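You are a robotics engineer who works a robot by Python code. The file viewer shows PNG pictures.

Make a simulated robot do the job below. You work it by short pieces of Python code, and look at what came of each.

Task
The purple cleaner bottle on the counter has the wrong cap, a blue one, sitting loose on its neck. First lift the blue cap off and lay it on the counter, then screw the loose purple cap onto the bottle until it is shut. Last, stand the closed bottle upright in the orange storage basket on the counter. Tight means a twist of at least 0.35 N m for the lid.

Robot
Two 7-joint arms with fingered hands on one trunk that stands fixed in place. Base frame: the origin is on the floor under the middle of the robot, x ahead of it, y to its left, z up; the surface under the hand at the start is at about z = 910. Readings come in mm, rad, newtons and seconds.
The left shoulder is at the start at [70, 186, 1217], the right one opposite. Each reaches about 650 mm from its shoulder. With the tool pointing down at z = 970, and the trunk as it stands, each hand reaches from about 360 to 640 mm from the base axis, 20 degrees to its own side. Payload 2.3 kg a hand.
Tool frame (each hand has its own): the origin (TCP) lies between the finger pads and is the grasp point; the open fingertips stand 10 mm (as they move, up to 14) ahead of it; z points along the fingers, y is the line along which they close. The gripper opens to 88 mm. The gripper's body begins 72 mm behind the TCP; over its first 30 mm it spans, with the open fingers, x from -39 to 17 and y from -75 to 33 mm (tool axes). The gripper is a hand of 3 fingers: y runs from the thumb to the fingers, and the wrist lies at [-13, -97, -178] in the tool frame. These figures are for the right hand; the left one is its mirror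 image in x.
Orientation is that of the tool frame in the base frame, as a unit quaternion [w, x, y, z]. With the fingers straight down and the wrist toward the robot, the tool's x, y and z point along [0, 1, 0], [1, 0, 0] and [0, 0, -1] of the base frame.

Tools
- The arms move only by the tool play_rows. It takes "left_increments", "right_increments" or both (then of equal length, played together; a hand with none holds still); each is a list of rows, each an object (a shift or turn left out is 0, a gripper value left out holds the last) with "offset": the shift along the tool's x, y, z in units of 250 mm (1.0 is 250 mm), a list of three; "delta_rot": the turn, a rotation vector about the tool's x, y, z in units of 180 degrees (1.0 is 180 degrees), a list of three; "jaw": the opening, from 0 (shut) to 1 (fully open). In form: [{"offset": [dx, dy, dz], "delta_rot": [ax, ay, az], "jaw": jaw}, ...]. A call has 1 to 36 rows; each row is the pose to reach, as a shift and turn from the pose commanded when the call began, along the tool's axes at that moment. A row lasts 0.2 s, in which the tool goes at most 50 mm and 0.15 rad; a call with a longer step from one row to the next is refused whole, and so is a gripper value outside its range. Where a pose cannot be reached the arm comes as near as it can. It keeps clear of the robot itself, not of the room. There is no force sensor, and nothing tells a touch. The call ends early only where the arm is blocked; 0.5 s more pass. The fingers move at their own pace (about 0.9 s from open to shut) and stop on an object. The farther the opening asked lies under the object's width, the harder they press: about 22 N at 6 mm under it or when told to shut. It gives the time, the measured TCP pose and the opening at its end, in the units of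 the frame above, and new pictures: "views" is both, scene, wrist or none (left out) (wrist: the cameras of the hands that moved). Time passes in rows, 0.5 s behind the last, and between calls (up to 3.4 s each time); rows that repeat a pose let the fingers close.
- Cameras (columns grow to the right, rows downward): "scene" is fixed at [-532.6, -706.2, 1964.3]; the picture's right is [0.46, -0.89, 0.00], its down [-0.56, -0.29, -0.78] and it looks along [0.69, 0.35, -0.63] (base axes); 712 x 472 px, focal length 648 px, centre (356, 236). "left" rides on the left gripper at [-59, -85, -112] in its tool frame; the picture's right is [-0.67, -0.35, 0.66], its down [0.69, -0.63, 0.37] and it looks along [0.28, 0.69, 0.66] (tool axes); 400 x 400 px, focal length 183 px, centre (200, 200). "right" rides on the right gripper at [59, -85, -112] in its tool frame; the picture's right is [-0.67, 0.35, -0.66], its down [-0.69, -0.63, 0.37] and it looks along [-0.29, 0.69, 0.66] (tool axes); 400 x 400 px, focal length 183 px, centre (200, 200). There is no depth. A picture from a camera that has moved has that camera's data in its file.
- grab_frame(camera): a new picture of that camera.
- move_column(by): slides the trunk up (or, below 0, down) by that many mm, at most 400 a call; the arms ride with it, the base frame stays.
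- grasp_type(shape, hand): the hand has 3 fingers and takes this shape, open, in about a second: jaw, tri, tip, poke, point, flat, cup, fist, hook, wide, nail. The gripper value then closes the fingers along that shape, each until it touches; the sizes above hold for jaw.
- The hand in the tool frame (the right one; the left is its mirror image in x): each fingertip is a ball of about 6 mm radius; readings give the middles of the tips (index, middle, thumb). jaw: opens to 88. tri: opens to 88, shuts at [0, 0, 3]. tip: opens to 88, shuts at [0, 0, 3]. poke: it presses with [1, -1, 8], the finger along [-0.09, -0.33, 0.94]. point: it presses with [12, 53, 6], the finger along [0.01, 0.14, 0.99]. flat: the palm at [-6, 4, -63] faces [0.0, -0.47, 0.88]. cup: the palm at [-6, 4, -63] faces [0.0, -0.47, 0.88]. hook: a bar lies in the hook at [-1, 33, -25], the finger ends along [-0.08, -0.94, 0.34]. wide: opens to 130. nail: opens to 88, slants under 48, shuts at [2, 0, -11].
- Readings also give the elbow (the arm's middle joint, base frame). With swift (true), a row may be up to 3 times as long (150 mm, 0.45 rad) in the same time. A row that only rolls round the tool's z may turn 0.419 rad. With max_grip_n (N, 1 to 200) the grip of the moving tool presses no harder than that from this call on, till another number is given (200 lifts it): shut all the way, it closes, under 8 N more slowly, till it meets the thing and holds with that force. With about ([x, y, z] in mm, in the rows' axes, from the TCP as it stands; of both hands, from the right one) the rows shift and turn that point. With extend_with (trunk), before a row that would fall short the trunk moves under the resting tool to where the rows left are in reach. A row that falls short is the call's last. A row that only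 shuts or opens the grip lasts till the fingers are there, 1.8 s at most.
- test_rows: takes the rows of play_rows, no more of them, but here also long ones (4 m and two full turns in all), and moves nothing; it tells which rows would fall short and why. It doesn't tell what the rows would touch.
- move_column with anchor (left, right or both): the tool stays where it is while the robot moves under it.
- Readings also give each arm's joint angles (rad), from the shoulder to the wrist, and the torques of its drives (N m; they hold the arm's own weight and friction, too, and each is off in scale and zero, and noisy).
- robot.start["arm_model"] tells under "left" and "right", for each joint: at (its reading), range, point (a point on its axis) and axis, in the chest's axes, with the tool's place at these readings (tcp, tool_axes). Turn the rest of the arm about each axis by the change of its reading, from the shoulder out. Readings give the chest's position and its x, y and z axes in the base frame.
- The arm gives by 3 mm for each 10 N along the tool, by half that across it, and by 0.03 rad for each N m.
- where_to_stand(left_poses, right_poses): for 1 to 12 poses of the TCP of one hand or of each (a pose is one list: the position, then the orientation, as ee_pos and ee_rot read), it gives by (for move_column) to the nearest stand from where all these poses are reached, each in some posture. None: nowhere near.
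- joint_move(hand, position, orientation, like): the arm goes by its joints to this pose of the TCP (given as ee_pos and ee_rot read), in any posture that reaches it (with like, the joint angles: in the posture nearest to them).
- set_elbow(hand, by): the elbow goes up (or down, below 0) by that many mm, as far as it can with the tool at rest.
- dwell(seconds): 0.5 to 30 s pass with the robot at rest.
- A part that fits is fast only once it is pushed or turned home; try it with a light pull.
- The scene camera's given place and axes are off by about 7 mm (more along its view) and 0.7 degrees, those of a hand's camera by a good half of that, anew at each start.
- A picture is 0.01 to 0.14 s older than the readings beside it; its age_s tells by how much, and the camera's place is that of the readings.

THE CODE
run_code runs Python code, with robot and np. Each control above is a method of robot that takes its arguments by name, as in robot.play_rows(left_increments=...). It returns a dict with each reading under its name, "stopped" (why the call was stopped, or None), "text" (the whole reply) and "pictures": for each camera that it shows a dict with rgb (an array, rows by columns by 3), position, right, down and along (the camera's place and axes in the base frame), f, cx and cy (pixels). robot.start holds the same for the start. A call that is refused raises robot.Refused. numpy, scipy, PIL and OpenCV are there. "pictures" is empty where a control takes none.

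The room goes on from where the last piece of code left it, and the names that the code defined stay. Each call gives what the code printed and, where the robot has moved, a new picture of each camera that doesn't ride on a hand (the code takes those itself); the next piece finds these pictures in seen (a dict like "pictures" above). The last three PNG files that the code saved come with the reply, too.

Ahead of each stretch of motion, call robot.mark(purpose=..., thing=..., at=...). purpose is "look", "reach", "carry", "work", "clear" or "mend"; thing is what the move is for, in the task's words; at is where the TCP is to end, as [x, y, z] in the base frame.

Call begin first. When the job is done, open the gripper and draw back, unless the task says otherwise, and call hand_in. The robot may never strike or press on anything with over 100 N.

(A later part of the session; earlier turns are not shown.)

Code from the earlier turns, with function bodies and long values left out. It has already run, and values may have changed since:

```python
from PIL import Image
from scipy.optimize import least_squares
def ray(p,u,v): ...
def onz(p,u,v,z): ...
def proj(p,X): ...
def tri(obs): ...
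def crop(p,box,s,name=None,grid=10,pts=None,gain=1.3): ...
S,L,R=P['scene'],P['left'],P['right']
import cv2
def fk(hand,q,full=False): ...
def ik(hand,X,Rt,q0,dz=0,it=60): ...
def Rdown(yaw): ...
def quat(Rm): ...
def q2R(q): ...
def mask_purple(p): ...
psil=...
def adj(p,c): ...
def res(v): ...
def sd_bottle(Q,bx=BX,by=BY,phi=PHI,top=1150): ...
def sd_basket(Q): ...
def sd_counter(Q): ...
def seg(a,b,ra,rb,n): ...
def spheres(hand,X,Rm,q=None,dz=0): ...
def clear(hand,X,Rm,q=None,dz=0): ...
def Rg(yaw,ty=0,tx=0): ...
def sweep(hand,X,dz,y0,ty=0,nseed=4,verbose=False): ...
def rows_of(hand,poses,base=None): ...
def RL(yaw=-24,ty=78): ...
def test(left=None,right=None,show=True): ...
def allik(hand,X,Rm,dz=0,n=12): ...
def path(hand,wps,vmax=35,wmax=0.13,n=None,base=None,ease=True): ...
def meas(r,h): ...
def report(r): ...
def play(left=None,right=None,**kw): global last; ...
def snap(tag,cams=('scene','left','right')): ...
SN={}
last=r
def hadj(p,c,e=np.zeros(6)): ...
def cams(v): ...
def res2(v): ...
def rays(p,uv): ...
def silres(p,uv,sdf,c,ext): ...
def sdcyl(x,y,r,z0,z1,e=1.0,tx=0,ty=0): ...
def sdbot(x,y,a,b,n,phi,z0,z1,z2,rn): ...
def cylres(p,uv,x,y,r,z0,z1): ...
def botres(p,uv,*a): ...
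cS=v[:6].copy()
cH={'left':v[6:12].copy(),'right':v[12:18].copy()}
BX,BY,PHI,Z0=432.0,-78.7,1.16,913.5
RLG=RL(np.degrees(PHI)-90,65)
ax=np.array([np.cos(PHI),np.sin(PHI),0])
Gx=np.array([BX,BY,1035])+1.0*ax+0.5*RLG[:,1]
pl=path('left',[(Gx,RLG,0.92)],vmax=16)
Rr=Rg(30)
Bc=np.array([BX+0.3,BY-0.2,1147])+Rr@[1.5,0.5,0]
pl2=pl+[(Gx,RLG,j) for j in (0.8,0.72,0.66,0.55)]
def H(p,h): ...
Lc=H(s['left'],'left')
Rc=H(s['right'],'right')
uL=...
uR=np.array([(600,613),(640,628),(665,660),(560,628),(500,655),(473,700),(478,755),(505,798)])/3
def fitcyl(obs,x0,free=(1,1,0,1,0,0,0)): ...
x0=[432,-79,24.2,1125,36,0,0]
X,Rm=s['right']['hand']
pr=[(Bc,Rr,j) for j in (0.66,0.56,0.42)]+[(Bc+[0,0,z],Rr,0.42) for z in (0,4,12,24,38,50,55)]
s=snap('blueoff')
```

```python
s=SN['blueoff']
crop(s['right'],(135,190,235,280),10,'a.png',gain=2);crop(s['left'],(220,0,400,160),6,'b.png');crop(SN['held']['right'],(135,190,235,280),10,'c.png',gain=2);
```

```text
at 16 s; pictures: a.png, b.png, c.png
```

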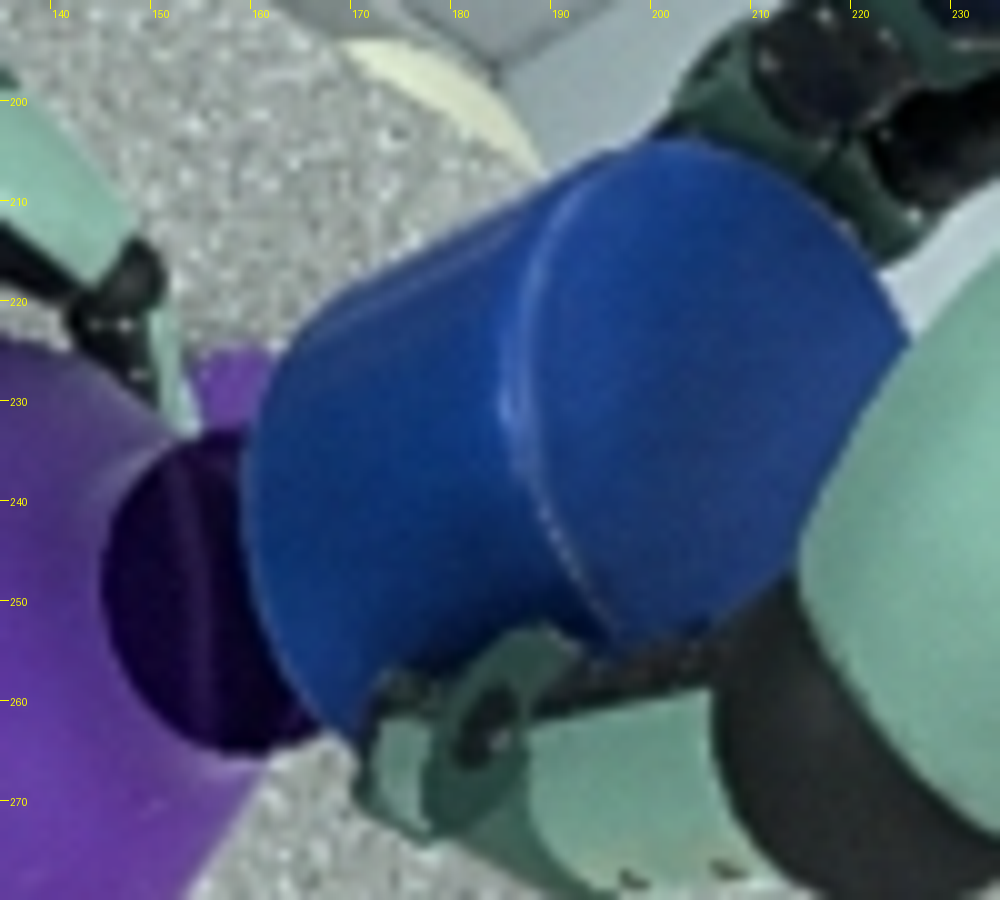

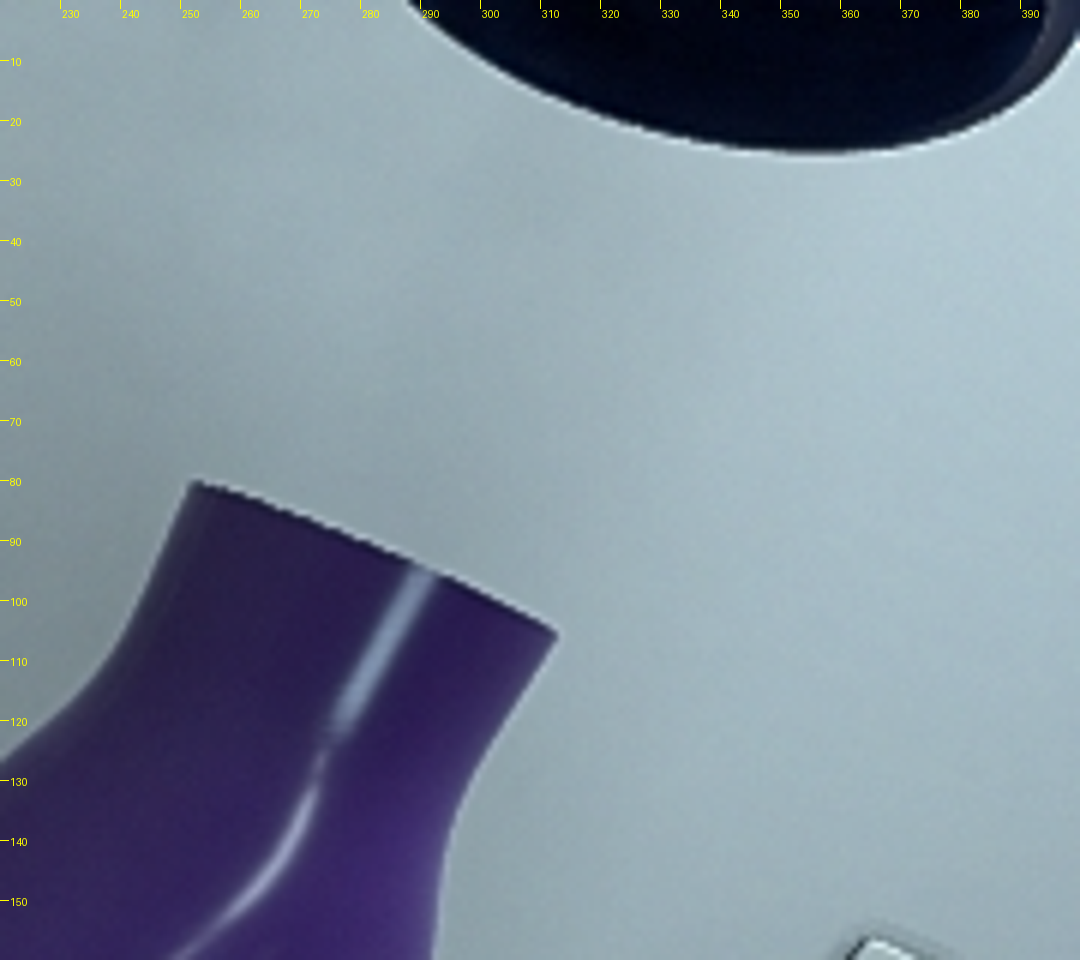

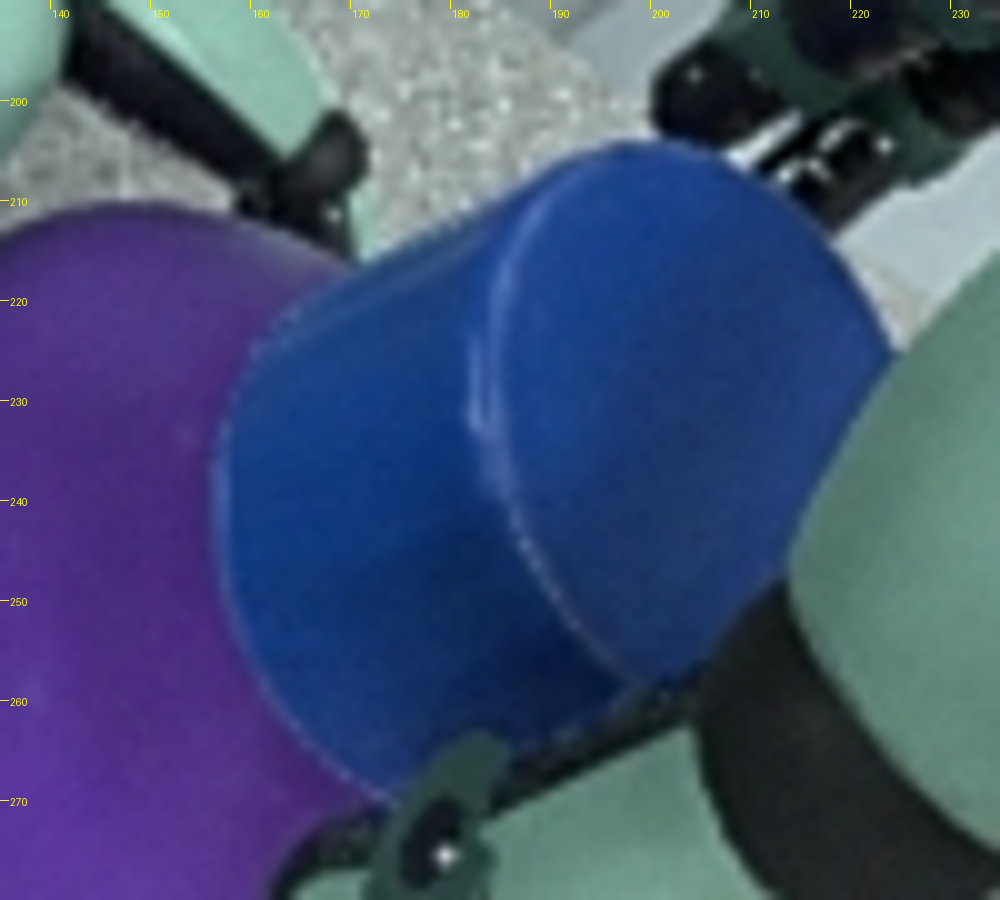

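```python
def cp(o,sc,pts): return np.array(o)+np.array(pts,float)/sc
Lc=H(s['left'],'left');Rc=H(s['right'],'right')
uB=cp((135,190),10,[(670,138),(760,162),(850,240),(905,335),(590,153),(480,215),(350,285),(275,360),(242,480),(262,620),(320,722)])
uBl=cp((220,0),6,[(410,3),(500,70),(650,130),(820,154),(960,135),(1050,80)])
xb,e=fitcyl([(Rc,uB),(Lc,uBl)],[432,-79,24.2,1180,36,0,0],(1,1,0,1,0,1,1));print(xb,e)
X,Rm=s['right']['hand'];print('blue centre in tool',Rm.T@(np.r_[xb[:2],xb[3]+18]-X))
uB0=cp((135,190),10,[(650,140),(740,163),(830,240),(890,345),(560,163),(450,222),(320,295),(245,365),(212,490),(240,650),(340,772)])
s0=SN['held'];xb0,e=fitcyl([(H(s0['right'],'right'),uB0)],[432,-79,24.2,1124,36,0,0]);X,Rm=s0['right']['hand'];print(xb0,e,Rm.T@(np.r_[xb0[:2],xb0[3]+18]-X))
def circres(p,uv,x,y,z,r):
    o,d=rays(p,uv);Q=o+d*((z-o[2])/d[:,2])[:,None];return np.hypot(Q[:,0]-x,Q[:,1]-y)-r
uN=cp((135,190),10,[(235,430),(165,455),(118,515),(101,585),(120,665),(175,730),(250,757),(318,738)])
uNl=cp((220,0),6,[(190,486),(168,535),(145,590),(250,497),(370,545),(490,600),(555,640),(530,678),(505,715)])
def fneck(a): return np.r_[circres(Rc,uN,a[0],a[1],a[2],a[3]),silres(Lc,uNl,sdcyl(a[0],a[1],a[3],1100,a[2],0.2),(a[0],a[1],a[2]),45)]
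so=least_squares(fneck,[432,-79,1140,16]);print(so.x,so.fun)
NECK0=so.x.copy()
XL,RLm=s['left']['hand'];print('neck in left tool',RLm.T@(NECK0[:3]-XL))
```

```text
[ 433.62  -80.85   24.2  1180.74   36.     -0.      0.01] 1.1
blue centre in tool [-3.27 -0.23  3.75]
[ 432.4   -79.35   24.2  1125.71   36.      0.      0.  ] 0.2 [-0.91 -2.93  4.5 ]
[ 433.16  -79.72 1143.5    16.86] [ 0.47 -0.02 -0.48 -0.54 -0.92 -1.01 -0.52 -0.04 -0.05  0.09 -0.03  0.06 -0.22 -0.42  0.67  0.5   0.23]
neck in left tool [-100.49    3.58  -42.37]
at 16 s; pictures: none, as the robot has not moved
```

```python
def pair_clear(XL,RLm,XR,RRm,qR=None,qL=None,dz=0):
    A=spheres('left',XL,RLm,qL,dz);B=spheres('right',XR,RRm,qR,dz)
    d=np.linalg.norm(A[:,None,:3]-B[None,:,:3],axis=2)-A[:,None,3]-B[None,:,3]
    off=np.array(XL)-Gx
    Q=B[:,:3]-[0,0,off[2]]
    db=(sd_bottle(Q,432+off[0],-79+off[1],PHI,1144)-B[:,3]).min()
    return float(d.min().round()),float(db.round())
PC=np.array([576.9,-58.9,926.])
for yaw in [5,15,25]:
  for ty in [0,10]:
    qs=[]
    for seed in ([1.66,-0.27,-0.1,0.62,0.14,-0.4,0.01],[1.5,0.05,1.0,0.63,-1.5,-0.6,0.5],[1.26,0.06,1.9,0.63,-2.26,-0.9,0.46]):
        q,e=ik('right',PC,Rg(yaw,ty),seed,dz=-20)
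        if e<0.02: qs.append(q)
    print(yaw,ty,len(qs),[(a,[pair_clear((*a,1048),RLG,PC,Rg(yaw,ty),q,None,-20) for q in qs[:2]]) for a in [(350,20),(360,40),(375,60),(340,0)]])
```

```text
5 0 3 [((350, 20), [(44.0, 73.0), (44.0, 78.0)]), ((360, 40), [(45.0, 74.0), (45.0, 74.0)]), ((375, 60), [(48.0, 68.0), (48.0, 68.0)]), ((340, 0), [(50.0, 57.0), (50.0, 75.0)])]
5 10 3 [((350, 20), [(55.0, 86.0), (55.0, 86.0)]), ((360, 40), [(59.0, 84.0), (59.0, 84.0)]), ((375, 60), [(65.0, 81.0), (65.0, 81.0)]), ((340, 0), [(57.0, 84.0), (57.0, 90.0)])]
15 0 3 [((350, 20), [(45.0, 75.0), (45.0, 75.0)]), ((360, 40), [(51.0, 73.0), (51.0, 73.0)]), ((375, 60), [(59.0, 71.0), (59.0, 71.0)]), ((340, 0), [(45.0, 73.0), (45.0, 79.0)])]
15 10 3 [((350, 20), [(61.0, 88.0), (61.0, 88.0)]), ((360, 40), [(69.0, 88.0), (69.0, 88.0)]), ((375, 60), [(79.0, 88.0), (79.0, 88.0)]), ((340, 0), [(59.0, 90.0), (59.0, 90.0)])]
25 0 3 [((350, 20), [(53.0, 77.0), (53.0, 77.0)]), ((360, 40), [(63.0, 78.0), (63.0, 78.0)]), ((375, 60), [(74.0, 79.0), (74.0, 79.0)]), ((340, 0), [(49.0, 79.0), (49.0, 79.0)])]
25 10 0 [((350, 20), []), ((360, 40), []), ((375, 60), []), ((340, 0), [])]
at 16 s; pictures: none, as the robot has not moved
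```

```python
pr=path('right',[((500,-135,1185),Rg(22))],vmax=22)
pl=[(Gx,RLG,0.3)]+path('left',[(Gx+[0,0,12],RLG,0.3)],n=len(pr)-1)
pl=[(p[0],p[1],0.3) for p in pl]
tau0=np.array(last['left_joint torques'])
print(test(pl,pr,False))
robot.mark(purpose='carry',thing='blue cap, and purple cleaner bottle out of the way',at=[500,-135,1185])
r=play(left=pl,right=pr)
s=snap('lifted');crop(s['left'],(0,0,400,400),3,'a.png',grid=20);crop(s['right'],(0,0,400,400),3,'b.png',grid=20);
print(np.array(r['left_joint torques'])-tau0)
```

```text
every row is in reach
t 18.3 stopped None chest [9.5, -0.9, 1217.4]
left [ 430.6  -76.1 1048. ] err [-2.26  1.88  1.  ] rot err deg [-0.2   0.08 -0.1 ] w 52.2 tips [[-3.9, 35.8, 3.5], [10.1, 35.0, 3.1], [1.1, -33.2, 2.4]]
   q [1.019, 0.476, 1.944, 1.496, 1.82, 0.538, -2.646] tau [12.19, -1.11, 8.56, 3.99, 0.84, -1.5, 0.23] elbow [258.1, 274.0, 1117.2]
right [ 500.4 -134.6 1185.7] err [0.4 0.4 0.7] rot err deg [-0.22 -0.13 -0.14] w 40.6 tips [[4.6, 25.9, 3.4], [-9.0, 26.8, 3.3], [0.3, -27.1, 2.7]]
   q [2.466, 0.471, 0.735, 1.398, -0.892, -0.827, 0.215] tau [6.5, -1.08, 2.08, -1.64, 0.02, 0.33, 0.09] elbow [213.4, -274.1, 1371.3]
[ 4.03 -0.52  4.48  1.86  0.55 -1.3   0.17]
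at 18 s; pictures: scene, a.png, b.png
```

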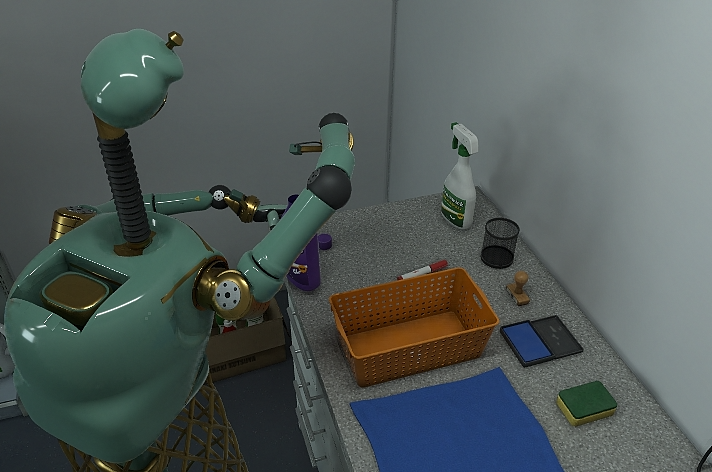

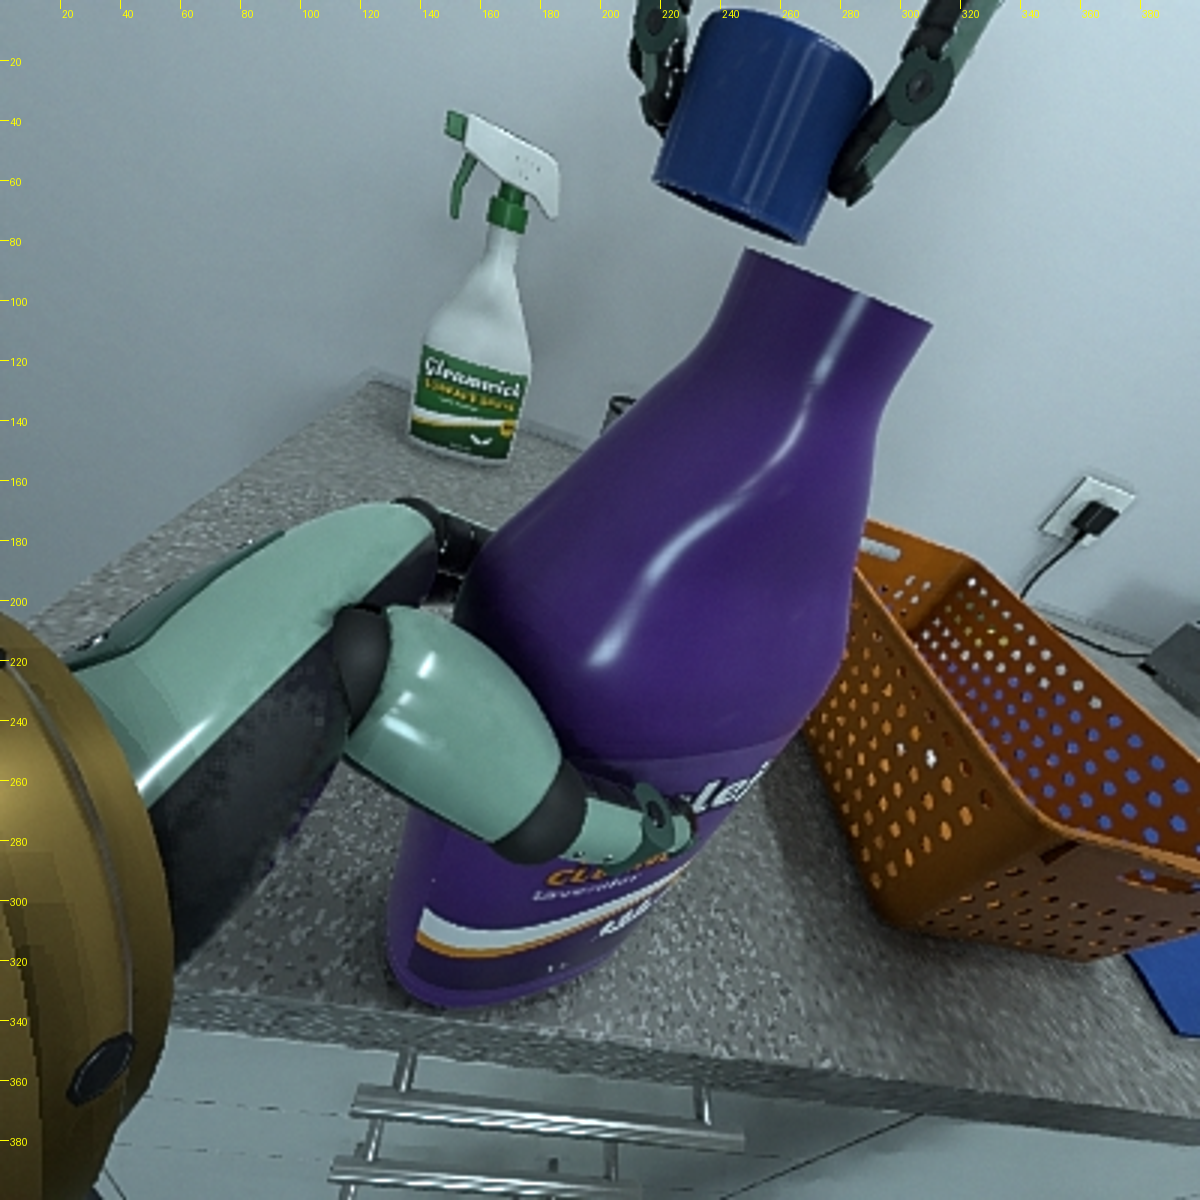

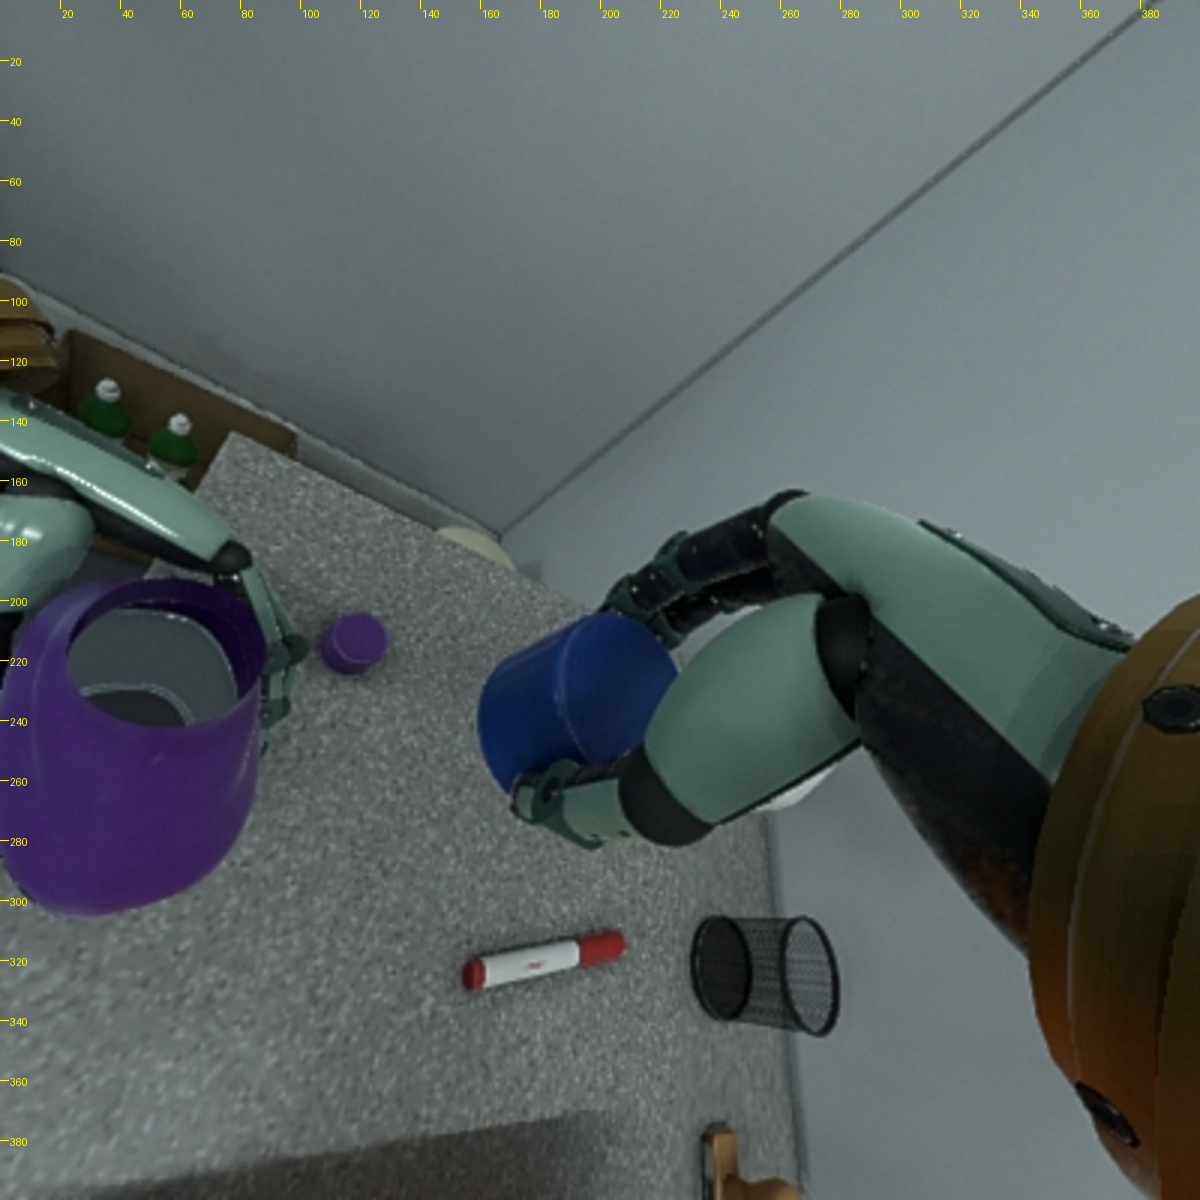

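```python
def neckpx(p):
    a=p['rgb'].astype(float);m=((a[...,2]-a[...,1]>14)&(a[...,0]-a[...,1]>4))
    m[125:]=False;m[:,:225]=False;m[:78]=False
    ys,xs=np.nonzero(m);return np.array([xs.mean(),ys.mean(),len(xs)])
pn=robot.grab_frame(camera='left');print(pn['time_s'] if 'time_s' in pn else '',neckpx(SN['blueoff']['left']),neckpx(SN['lifted']['left']),neckpx(pn['pictures']['left']))
creep=np.abs(neckpx(SN['lifted']['left'])-neckpx(pn['pictures']['left']))[:2].max()
AS=np.array([358,13,1048.])
pl=path('left',[(AS,RLG)],vmax=17)
LAY=np.array([548,-160,935.])
pr=path('right',[((535,-155,1130),Rg(18)),(LAY+[0,0,70],Rg(15)),(LAY+[0,0,20],Rg(15))],vmax=24)
n=max(len(pl),len(pr));pl=pl+[pl[-1]]*(n-len(pl));print(len(pl),len(pr))
q=np.array(last['right_joint angles']);cl=[]
for a,b in zip(pl,pr):
    q,e=ik('right',b[0],b[1],q);cl.append(pair_clear(a[0],a[1],b[0],b[1],q)+(clear('right',b[0],b[1],q)[1],))
print(cl,creep)
t=test(pl,pr)
if creep<0.5 and 'every row' in t and np.min(cl)>20:
    robot.mark(purpose='carry',thing='blue cap',at=list(map(float,LAY)))
    r=play(left=pl,right=pr)
    s=snap('prelay');crop(s['left'],(0,0,400,400),3,'a.png',grid=20);crop(s['right'],(0,0,400,400),3,'b.png',grid=20);print(neckpx(s['left']))
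```

```text
[ 270.52  108.43 1709.  ] [ 267.86  109.47 1605.  ] [ 267.77  109.7  1591.  ]
13 13
[(143.0, 76.0, 228.0), (145.0, 87.0, 221.0), (144.0, 102.0, 211.0), (146.0, 95.0, 200.0), (150.0, 91.0, 189.0), (152.0, 93.0, 179.0), (143.0, 102.0, 170.0), (136.0, 111.0, 163.0), (127.0, 113.0, 158.0), (117.0, 107.0, 146.0), (109.0, 102.0, 134.0), (106.0, 100.0, 125.0), (105.0, 100.0, 121.0)] 0.2366755366538058
every row is in reach
t 22.0 stopped None chest [8.6, -0.2, 1217.4]
left [ 357.4   15.  1047.8] err [-0.6  2.  -0.2] rot err deg [-0.2   0.08 -0.1 ] w 52.9 tips [[-3.7, 34.8, 4.2], [10.1, 35.0, 3.1], [1.1, -33.2, 2.4]]
   q [0.815, 0.967, 2.033, 1.991, 1.92, 0.487, -2.705] tau [8.88, 0.24, 7.7, 3.71, 0.83, -1.4, 0.22] elbow [183.1, 361.9, 1124.8]
right [ 546.9 -160.4  954.9] err [-1.1 -0.4 -0.1] rot err deg [-0.02  0.16 -0.05] w 40.5 tips [[4.6, 25.9, 3.4], [-9.0, 26.8, 3.3], [0.3, -27.1, 2.7]]
   q [1.876, 0.305, 0.436, 1.206, -1.059, -0.201, 0.428] tau [7.87, -0.57, 1.1, -1.51, -0.05, 0.43, 0.08] elbow [286.9, -244.9, 1264.8]
[ 267.37  110.33 1468.  ]
at 22 s; pictures: scene, a.png, b.png
```

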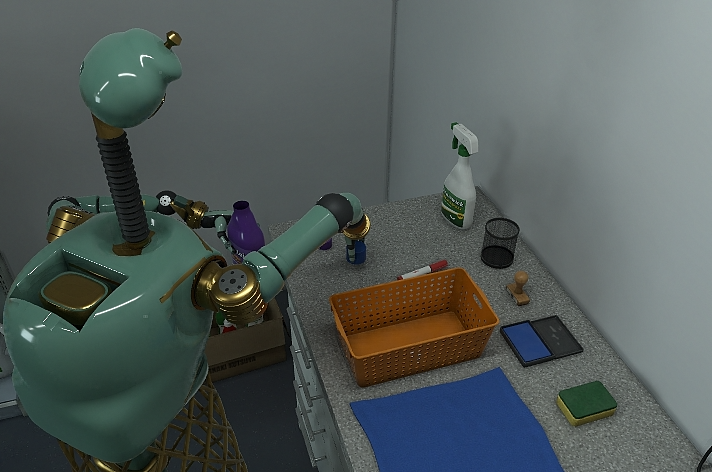

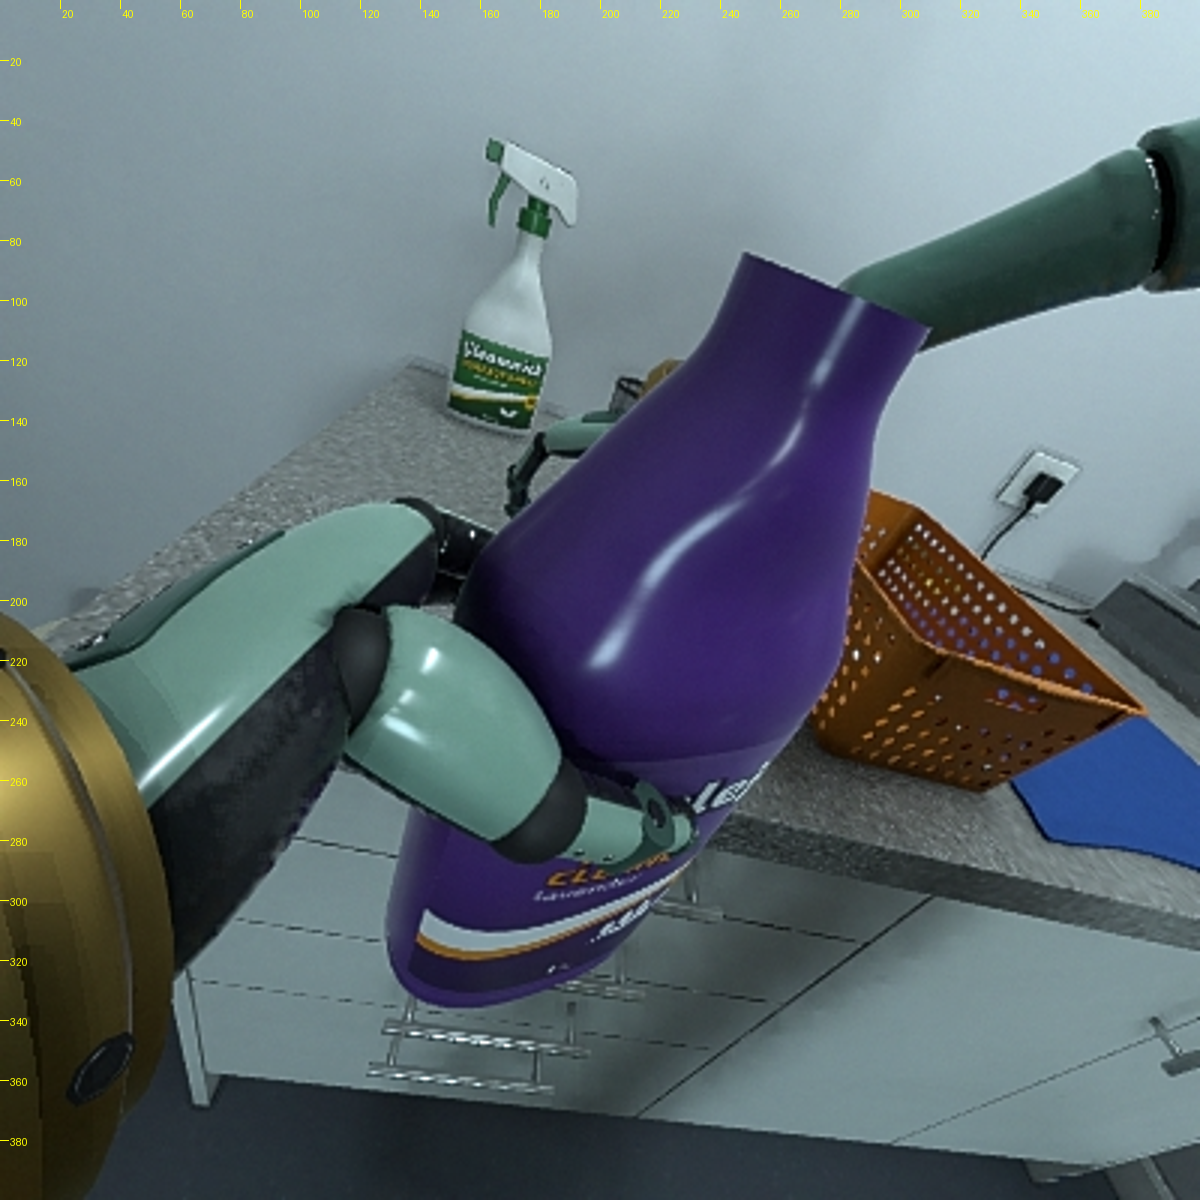

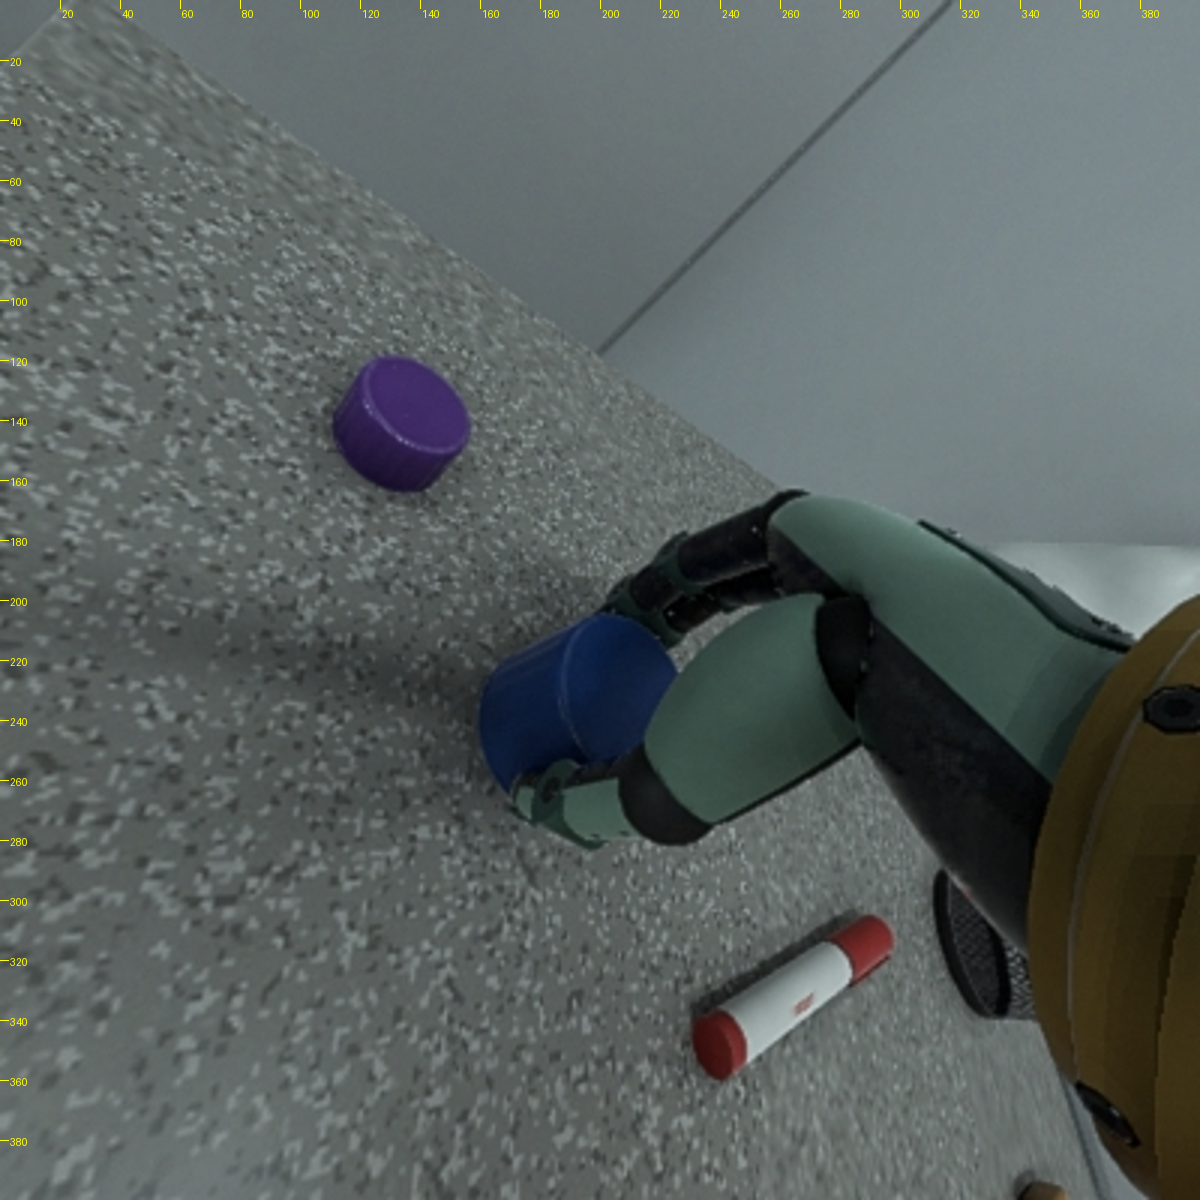

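```python
crop(SN['prelay']['right'],(105,110,165,170),14,'a.png');crop(SN['lifted']['right'],(100,197,136,233),20,'b.png');
```

```text
at 22 s; pictures: a.png, b.png
```

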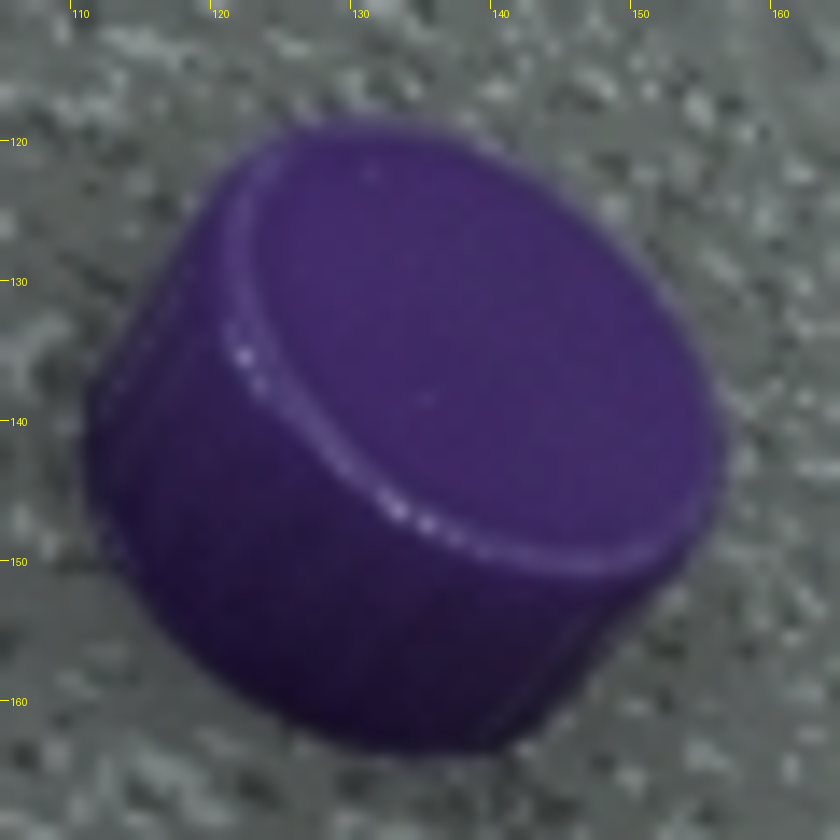

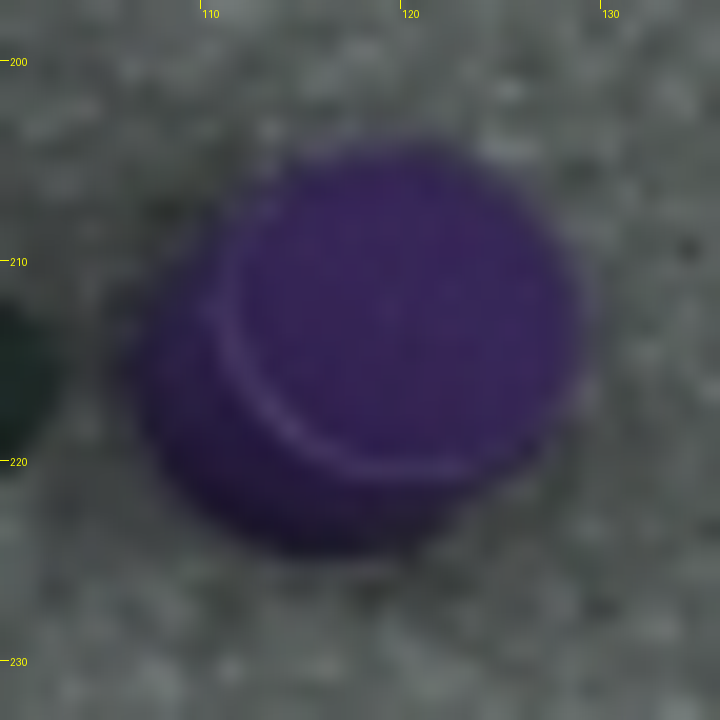

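```python
u1=cp((105,110),14,[(360,118),(460,138),(560,192),(650,275),(710,370),(727,450),(695,545),(620,640),(530,735),(440,757),(330,745),(210,680),(120,575),(82,450),(110,355),(175,250),(250,150)])
u2=cp((100,197),20,[(390,140),(480,165),(555,230),(586,320),(565,420),(490,490),(420,540),(330,558),(240,535),(165,465),(132,370),(170,275),(240,195),(310,152)])
A1=H(SN['prelay']['right'],'right');A2=H(SN['lifted']['right'],'right');A0=H(R,'right')
x0=[576,-59,19,913,22,0,0]
print(fitcyl([(A1,u1),(A2,u2)],x0,(1,1,1,1,1,0,0)))
xp,e=fitcyl([(A1,u1),(A2,u2),(A0,psil['R']),(adj(S,cS),psil['S'])],x0,(1,1,1,1,1,0,0));print(xp,e)
# plane sweep for the counter height
def ortho(p,z,box,res=1.0):
    xs_,ys_=np.meshgrid(np.arange(box[0],box[1],res),np.arange(box[2],box[3],res))
    uv=proj(p,np.stack([xs_,ys_,np.full_like(xs_,z)],-1)).astype(np.float32)-0.5
    g=p['rgb'].astype(np.float32).mean(2);o=cv2.remap(g,uv[...,0],uv[...,1],cv2.INTER_LINEAR)
    return cv2.GaussianBlur(o,(0,0),1.5)-cv2.GaussianBlur(o,(0,0),6)
for box in [(500,545,-110,-30),(600,680,-120,-20)]:
  for z in [908,910,912,914,916]:
    a=ortho(A1,z,box);b=ortho(A2,z,(box[0]-8,box[1]+8,box[2]-8,box[3]+8))
    m=cv2.matchTemplate(b,a,cv2.TM_CCOEFF_NORMED);i=np.unravel_index(m.argmax(),m.shape);print(box,z,np.array(i[::-1])-8,round(float(m.max()),2))
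```

```text
(array([582.79, -55.67,  19.34, 909.95,  24.92,   0.  ,   0.  ]), 0.27)
[582.87 -55.57  19.35 909.45  25.08   0.     0.  ] 0.48
(500, 545, -110, -30) 908 [-1  0] 0.23
(500, 545, -110, -30) 910 [-1  0] 0.24
(500, 545, -110, -30) 912 [0 1] 0.25
(500, 545, -110, -30) 914 [0 1] 0.25
(500, 545, -110, -30) 916 [1 1] 0.24
(600, 680, -120, -20) 908 [-3  0] 0.66
(600, 680, -120, -20) 910 [-2  1] 0.66
(600, 680, -120, -20) 912 [-1  1] 0.67
(600, 680, -120, -20) 914 [0 1] 0.66
(600, 680, -120, -20) 916 [2 2] 0.69
at 22 s; pictures: none, as the robot has not moved
```

```python
R15=Rg(15)
LAY=np.array([548,-160,933.])
robot.mark(purpose='carry',thing='blue cap',at=list(map(float,LAY)))
r=play(right=[(LAY+[0,0,z],R15) for z in (15,8,3,0)])
s=snap('laydown',('right',))
robot.mark(purpose='reach',thing='purple cap',at=[581,-55,955])
PP=np.array([581,-56.3,955])+R15@[2.3,0.3,0]
pr=[(LAY,R15,0.58),(LAY,R15,0.76)]
pr+=path('right',[(LAY+[0,4,25],R15,0.76),((563,-112,968),R15,0.72),(PP,R15,0.68)],vmax=20,base=(LAY,R15))
pr=[(p[0],p[1],p[2] if i<2 else 0.76) for i,p in enumerate(pr)]
t=test(right=pr);test(right=pr+[(PP-[0,0,32],R15)])
if 'every row' in t:
    r=play(right=pr)
    s=snap('prepick');crop(s['right'],(0,0,400,400),3,'a.png',grid=20);crop(s['right'],(140,195,220,275),12,'b.png',gain=1.6);crop(SN['laydown']['right'],(135,190,235,280),10,'c.png',gain=2);print(neckpx(s['left']))
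```

```text
t 23.2 stopped None chest [8.6, 0.1, 1217.4]
left [ 357.3   15.5 1047.8] err [-0.7  2.5 -0.2] rot err deg [-0.2   0.08 -0.1 ] w 51.8 tips [[-3.7, 34.8, 4.2], [10.1, 35.0, 3.1], [0.6, -33.5, 3.0]]
   q [0.815, 0.969, 2.033, 1.991, 1.92, 0.487, -2.705] tau [8.91, 0.02, 7.81, 3.4, 0.82, -1.37, 0.22] elbow [183.9, 360.8, 1128.0]
right [ 546.7 -160.6  932.1] err [-1.3 -0.6 -0.9] rot err deg [-0.11  0.23 -0.05] w 40.5 tips [[4.6, 25.9, 3.4], [-9.0, 26.8, 3.3], [0.3, -27.1, 2.7]]
   q [1.801, 0.284, 0.426, 1.152, -1.054, -0.162, 0.424] tau [7.87, 0.33, 1.02, -1.45, -0.02, 0.45, 0.07] elbow [289.6, -241.6, 1247.3]
every row is in reach
every row is in reach
t 27.3 stopped None chest [9.2, 2.3, 1217.7]
left [ 357.2   16.9 1049.4] err [-0.8  3.9  1.4] rot err deg [-0.29  0.03 -0.05] w 50.8 tips [[-4.0, 33.6, 3.8], [10.1, 35.0, 3.1], [1.2, -32.4, 3.8]]
   q [0.815, 0.97, 2.032, 1.997, 1.916, 0.483, -2.702] tau [9.59, 0.0, 7.57, 3.64, 0.78, -1.41, 0.24] elbow [183.4, 363.6, 1126.9]
right [580.9 -54.2 954.9] err [ 0.21 -0.2  -0.1 ] rot err deg [-0.11  0.23 -0.05] w 67.5 tips [[4.7, 38.9, 3.2], [-8.5, 38.5, 3.6], [-0.6, -40.3, 3.7]]
   q [1.648, -0.042, 0.592, 0.674, -0.918, -0.466, 0.363] tau [8.33, 0.54, 0.79, -1.79, -0.03, 0.4, 0.08] elbow [296.9, -164.3, 1215.3]
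[ 266.62  109.92 1555.  ]
at 27 s; pictures: scene, a.png, b.png, c.png
```

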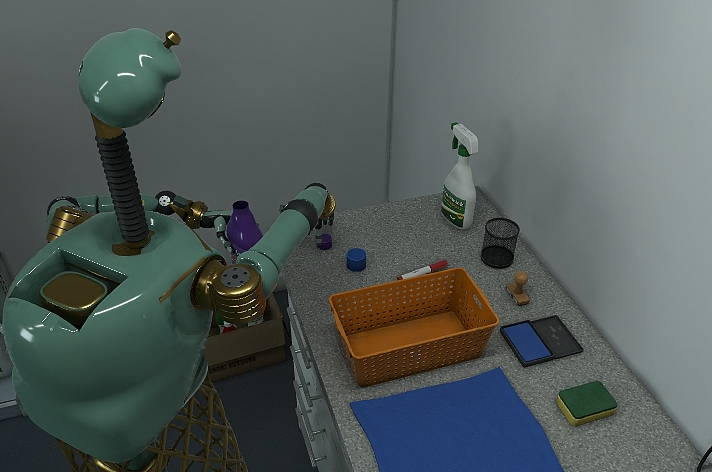

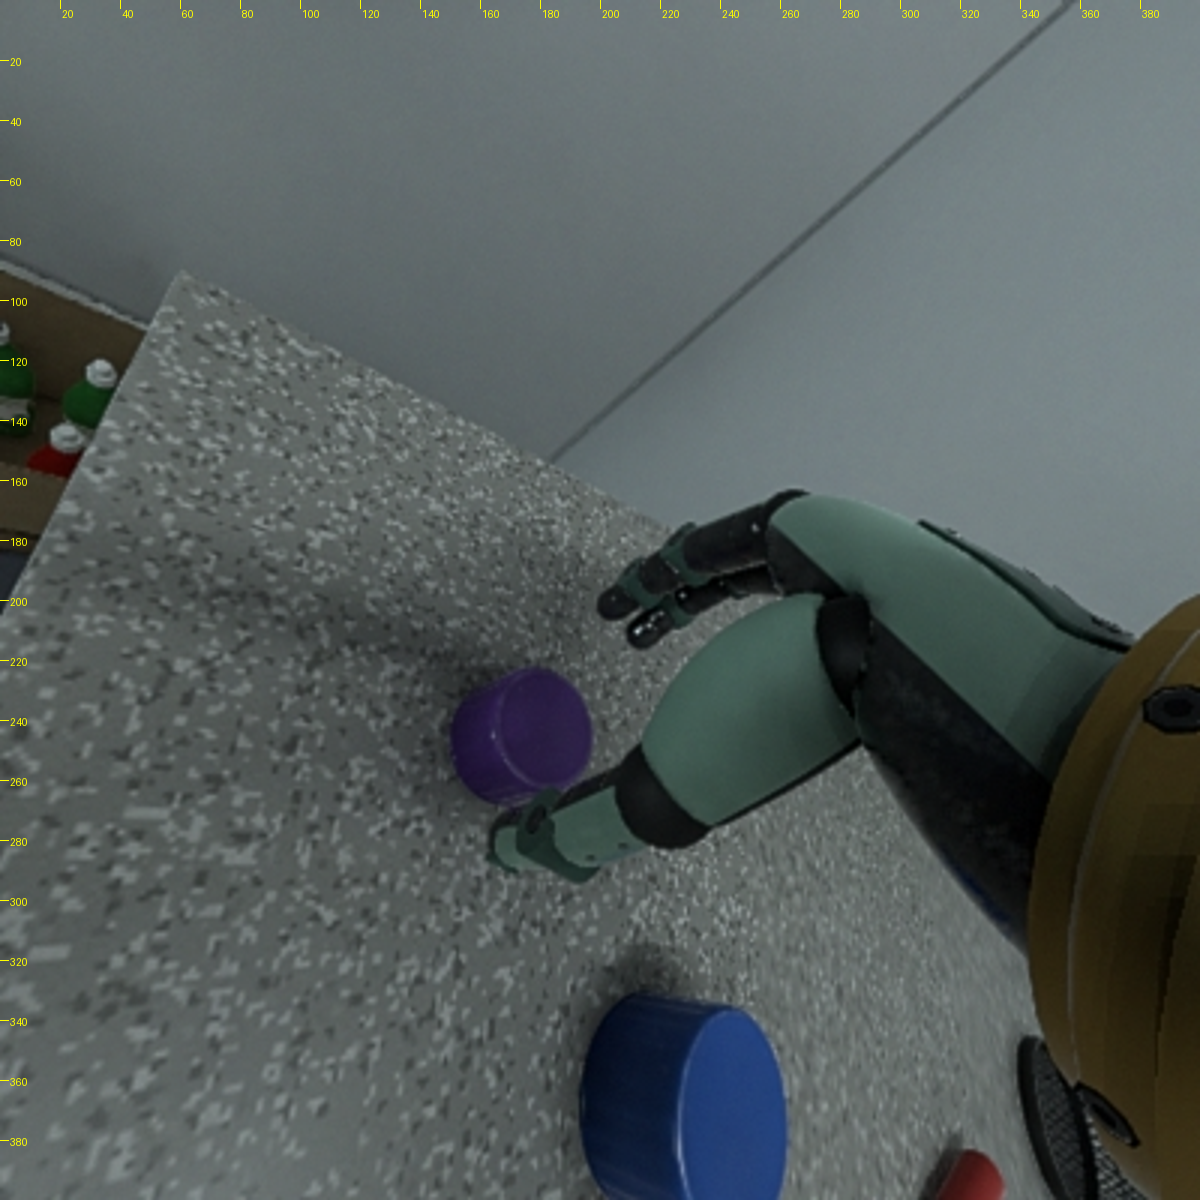

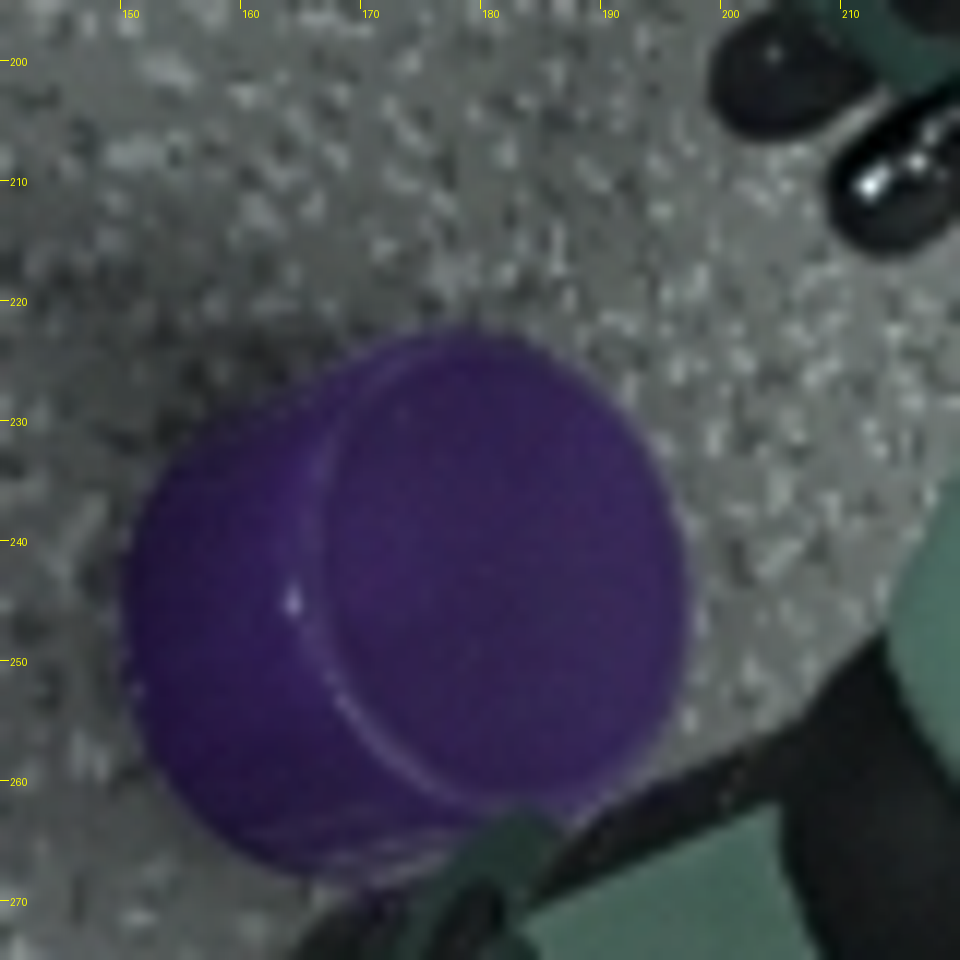

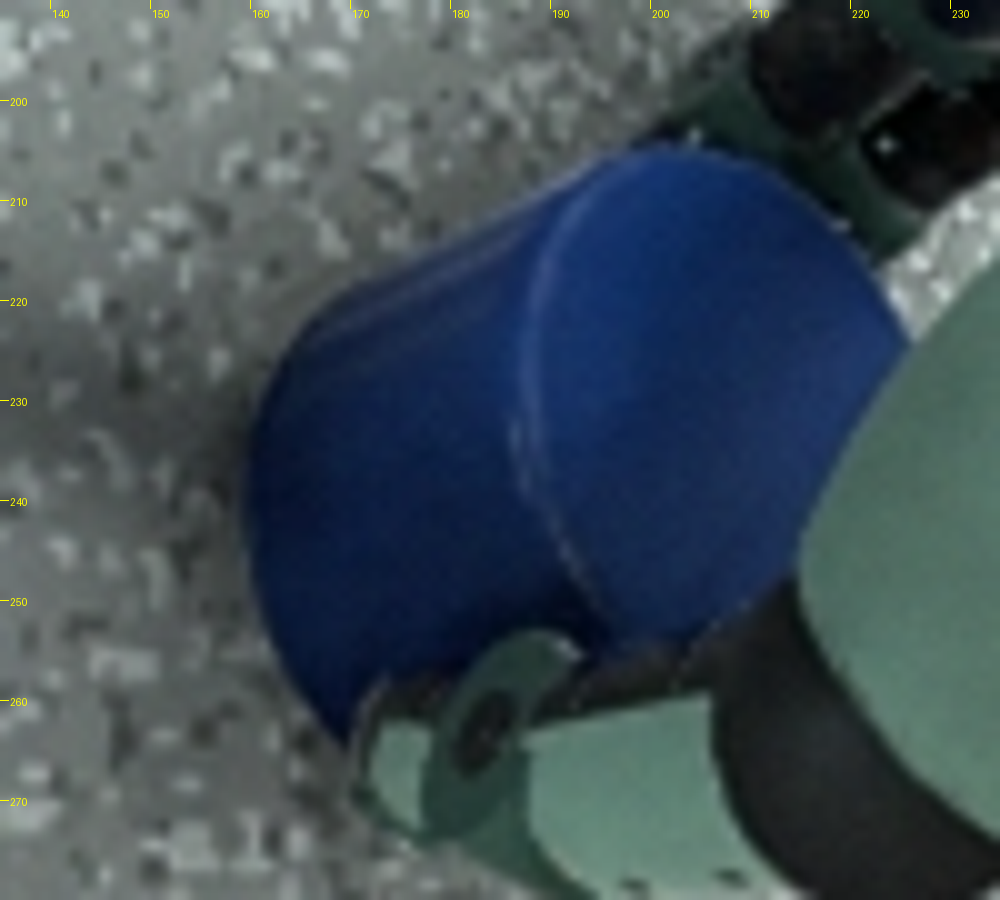

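```python
u3=cp((140,195),12,[(460,326),(550,355),(630,430),(680,530),(690,620),(670,720),(620,785),(310,878),(220,835),(150,740),(122,620),(145,510),(200,445),(290,392),(380,345)])
A3=H(SN['prepick']['right'],'right')
print(fitcyl([(A1,u1),(A2,u2),(A3,u3)],x0,(1,1,1,1,1,0,0)));xp,e=fitcyl([(A1,u1),(A3,u3)],x0,(1,1,1,1,1,0,0));print(xp,e)
for z in (909,910,911,912): print(fitcyl([(A3,u3)],[580,-56,19,z,24,0,0],(1,1,1,0,1,0,0)))
ub=np.array([(640,994),(600,1020),(582,1090),(592,1165),(725,1005),(765,1040),(787,1120),(780,1185)])/3
print('blue',fitcyl([(A3,ub)],[548,-163,24.2,910,36,0,0]))
a=SN['lifted']['left']['rgb'];b=SN['prepick']['left']['rgb']
o=np.dstack([a.mean(2),b.mean(2),b.mean(2)]);Image.fromarray(np.clip(o*1.8,0,255).astype(np.uint8)).resize((1200,1200),Image.BICUBIC).save('a.png')
```

```text
(array([580.38, -56.72,  18.99, 912.56,  24.19,   0.  ,   0.  ]), 0.46)
[580.29 -56.85  18.97 912.55  24.22   0.     0.  ] 0.42
(array([582.31, -57.76,  19.49, 909.  ,  23.86,   0.  ,   0.  ]), 0.19)
(array([581.67, -57.51,  19.36, 910.  ,  23.74,   0.  ,   0.  ]), 0.19)
(array([581.06, -57.26,  19.24, 911.  ,  23.57,   0.  ,   0.  ]), 0.19)
(array([580.43, -57.01,  19.12, 912.  ,  23.43,   0.  ,   0.  ]), 0.19)
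blue (array([ 550.39, -167.08,   24.2 ,  909.53,   36.  ,    0.  ,    0.  ]), 0.52)
at 27 s; pictures: a.png
```

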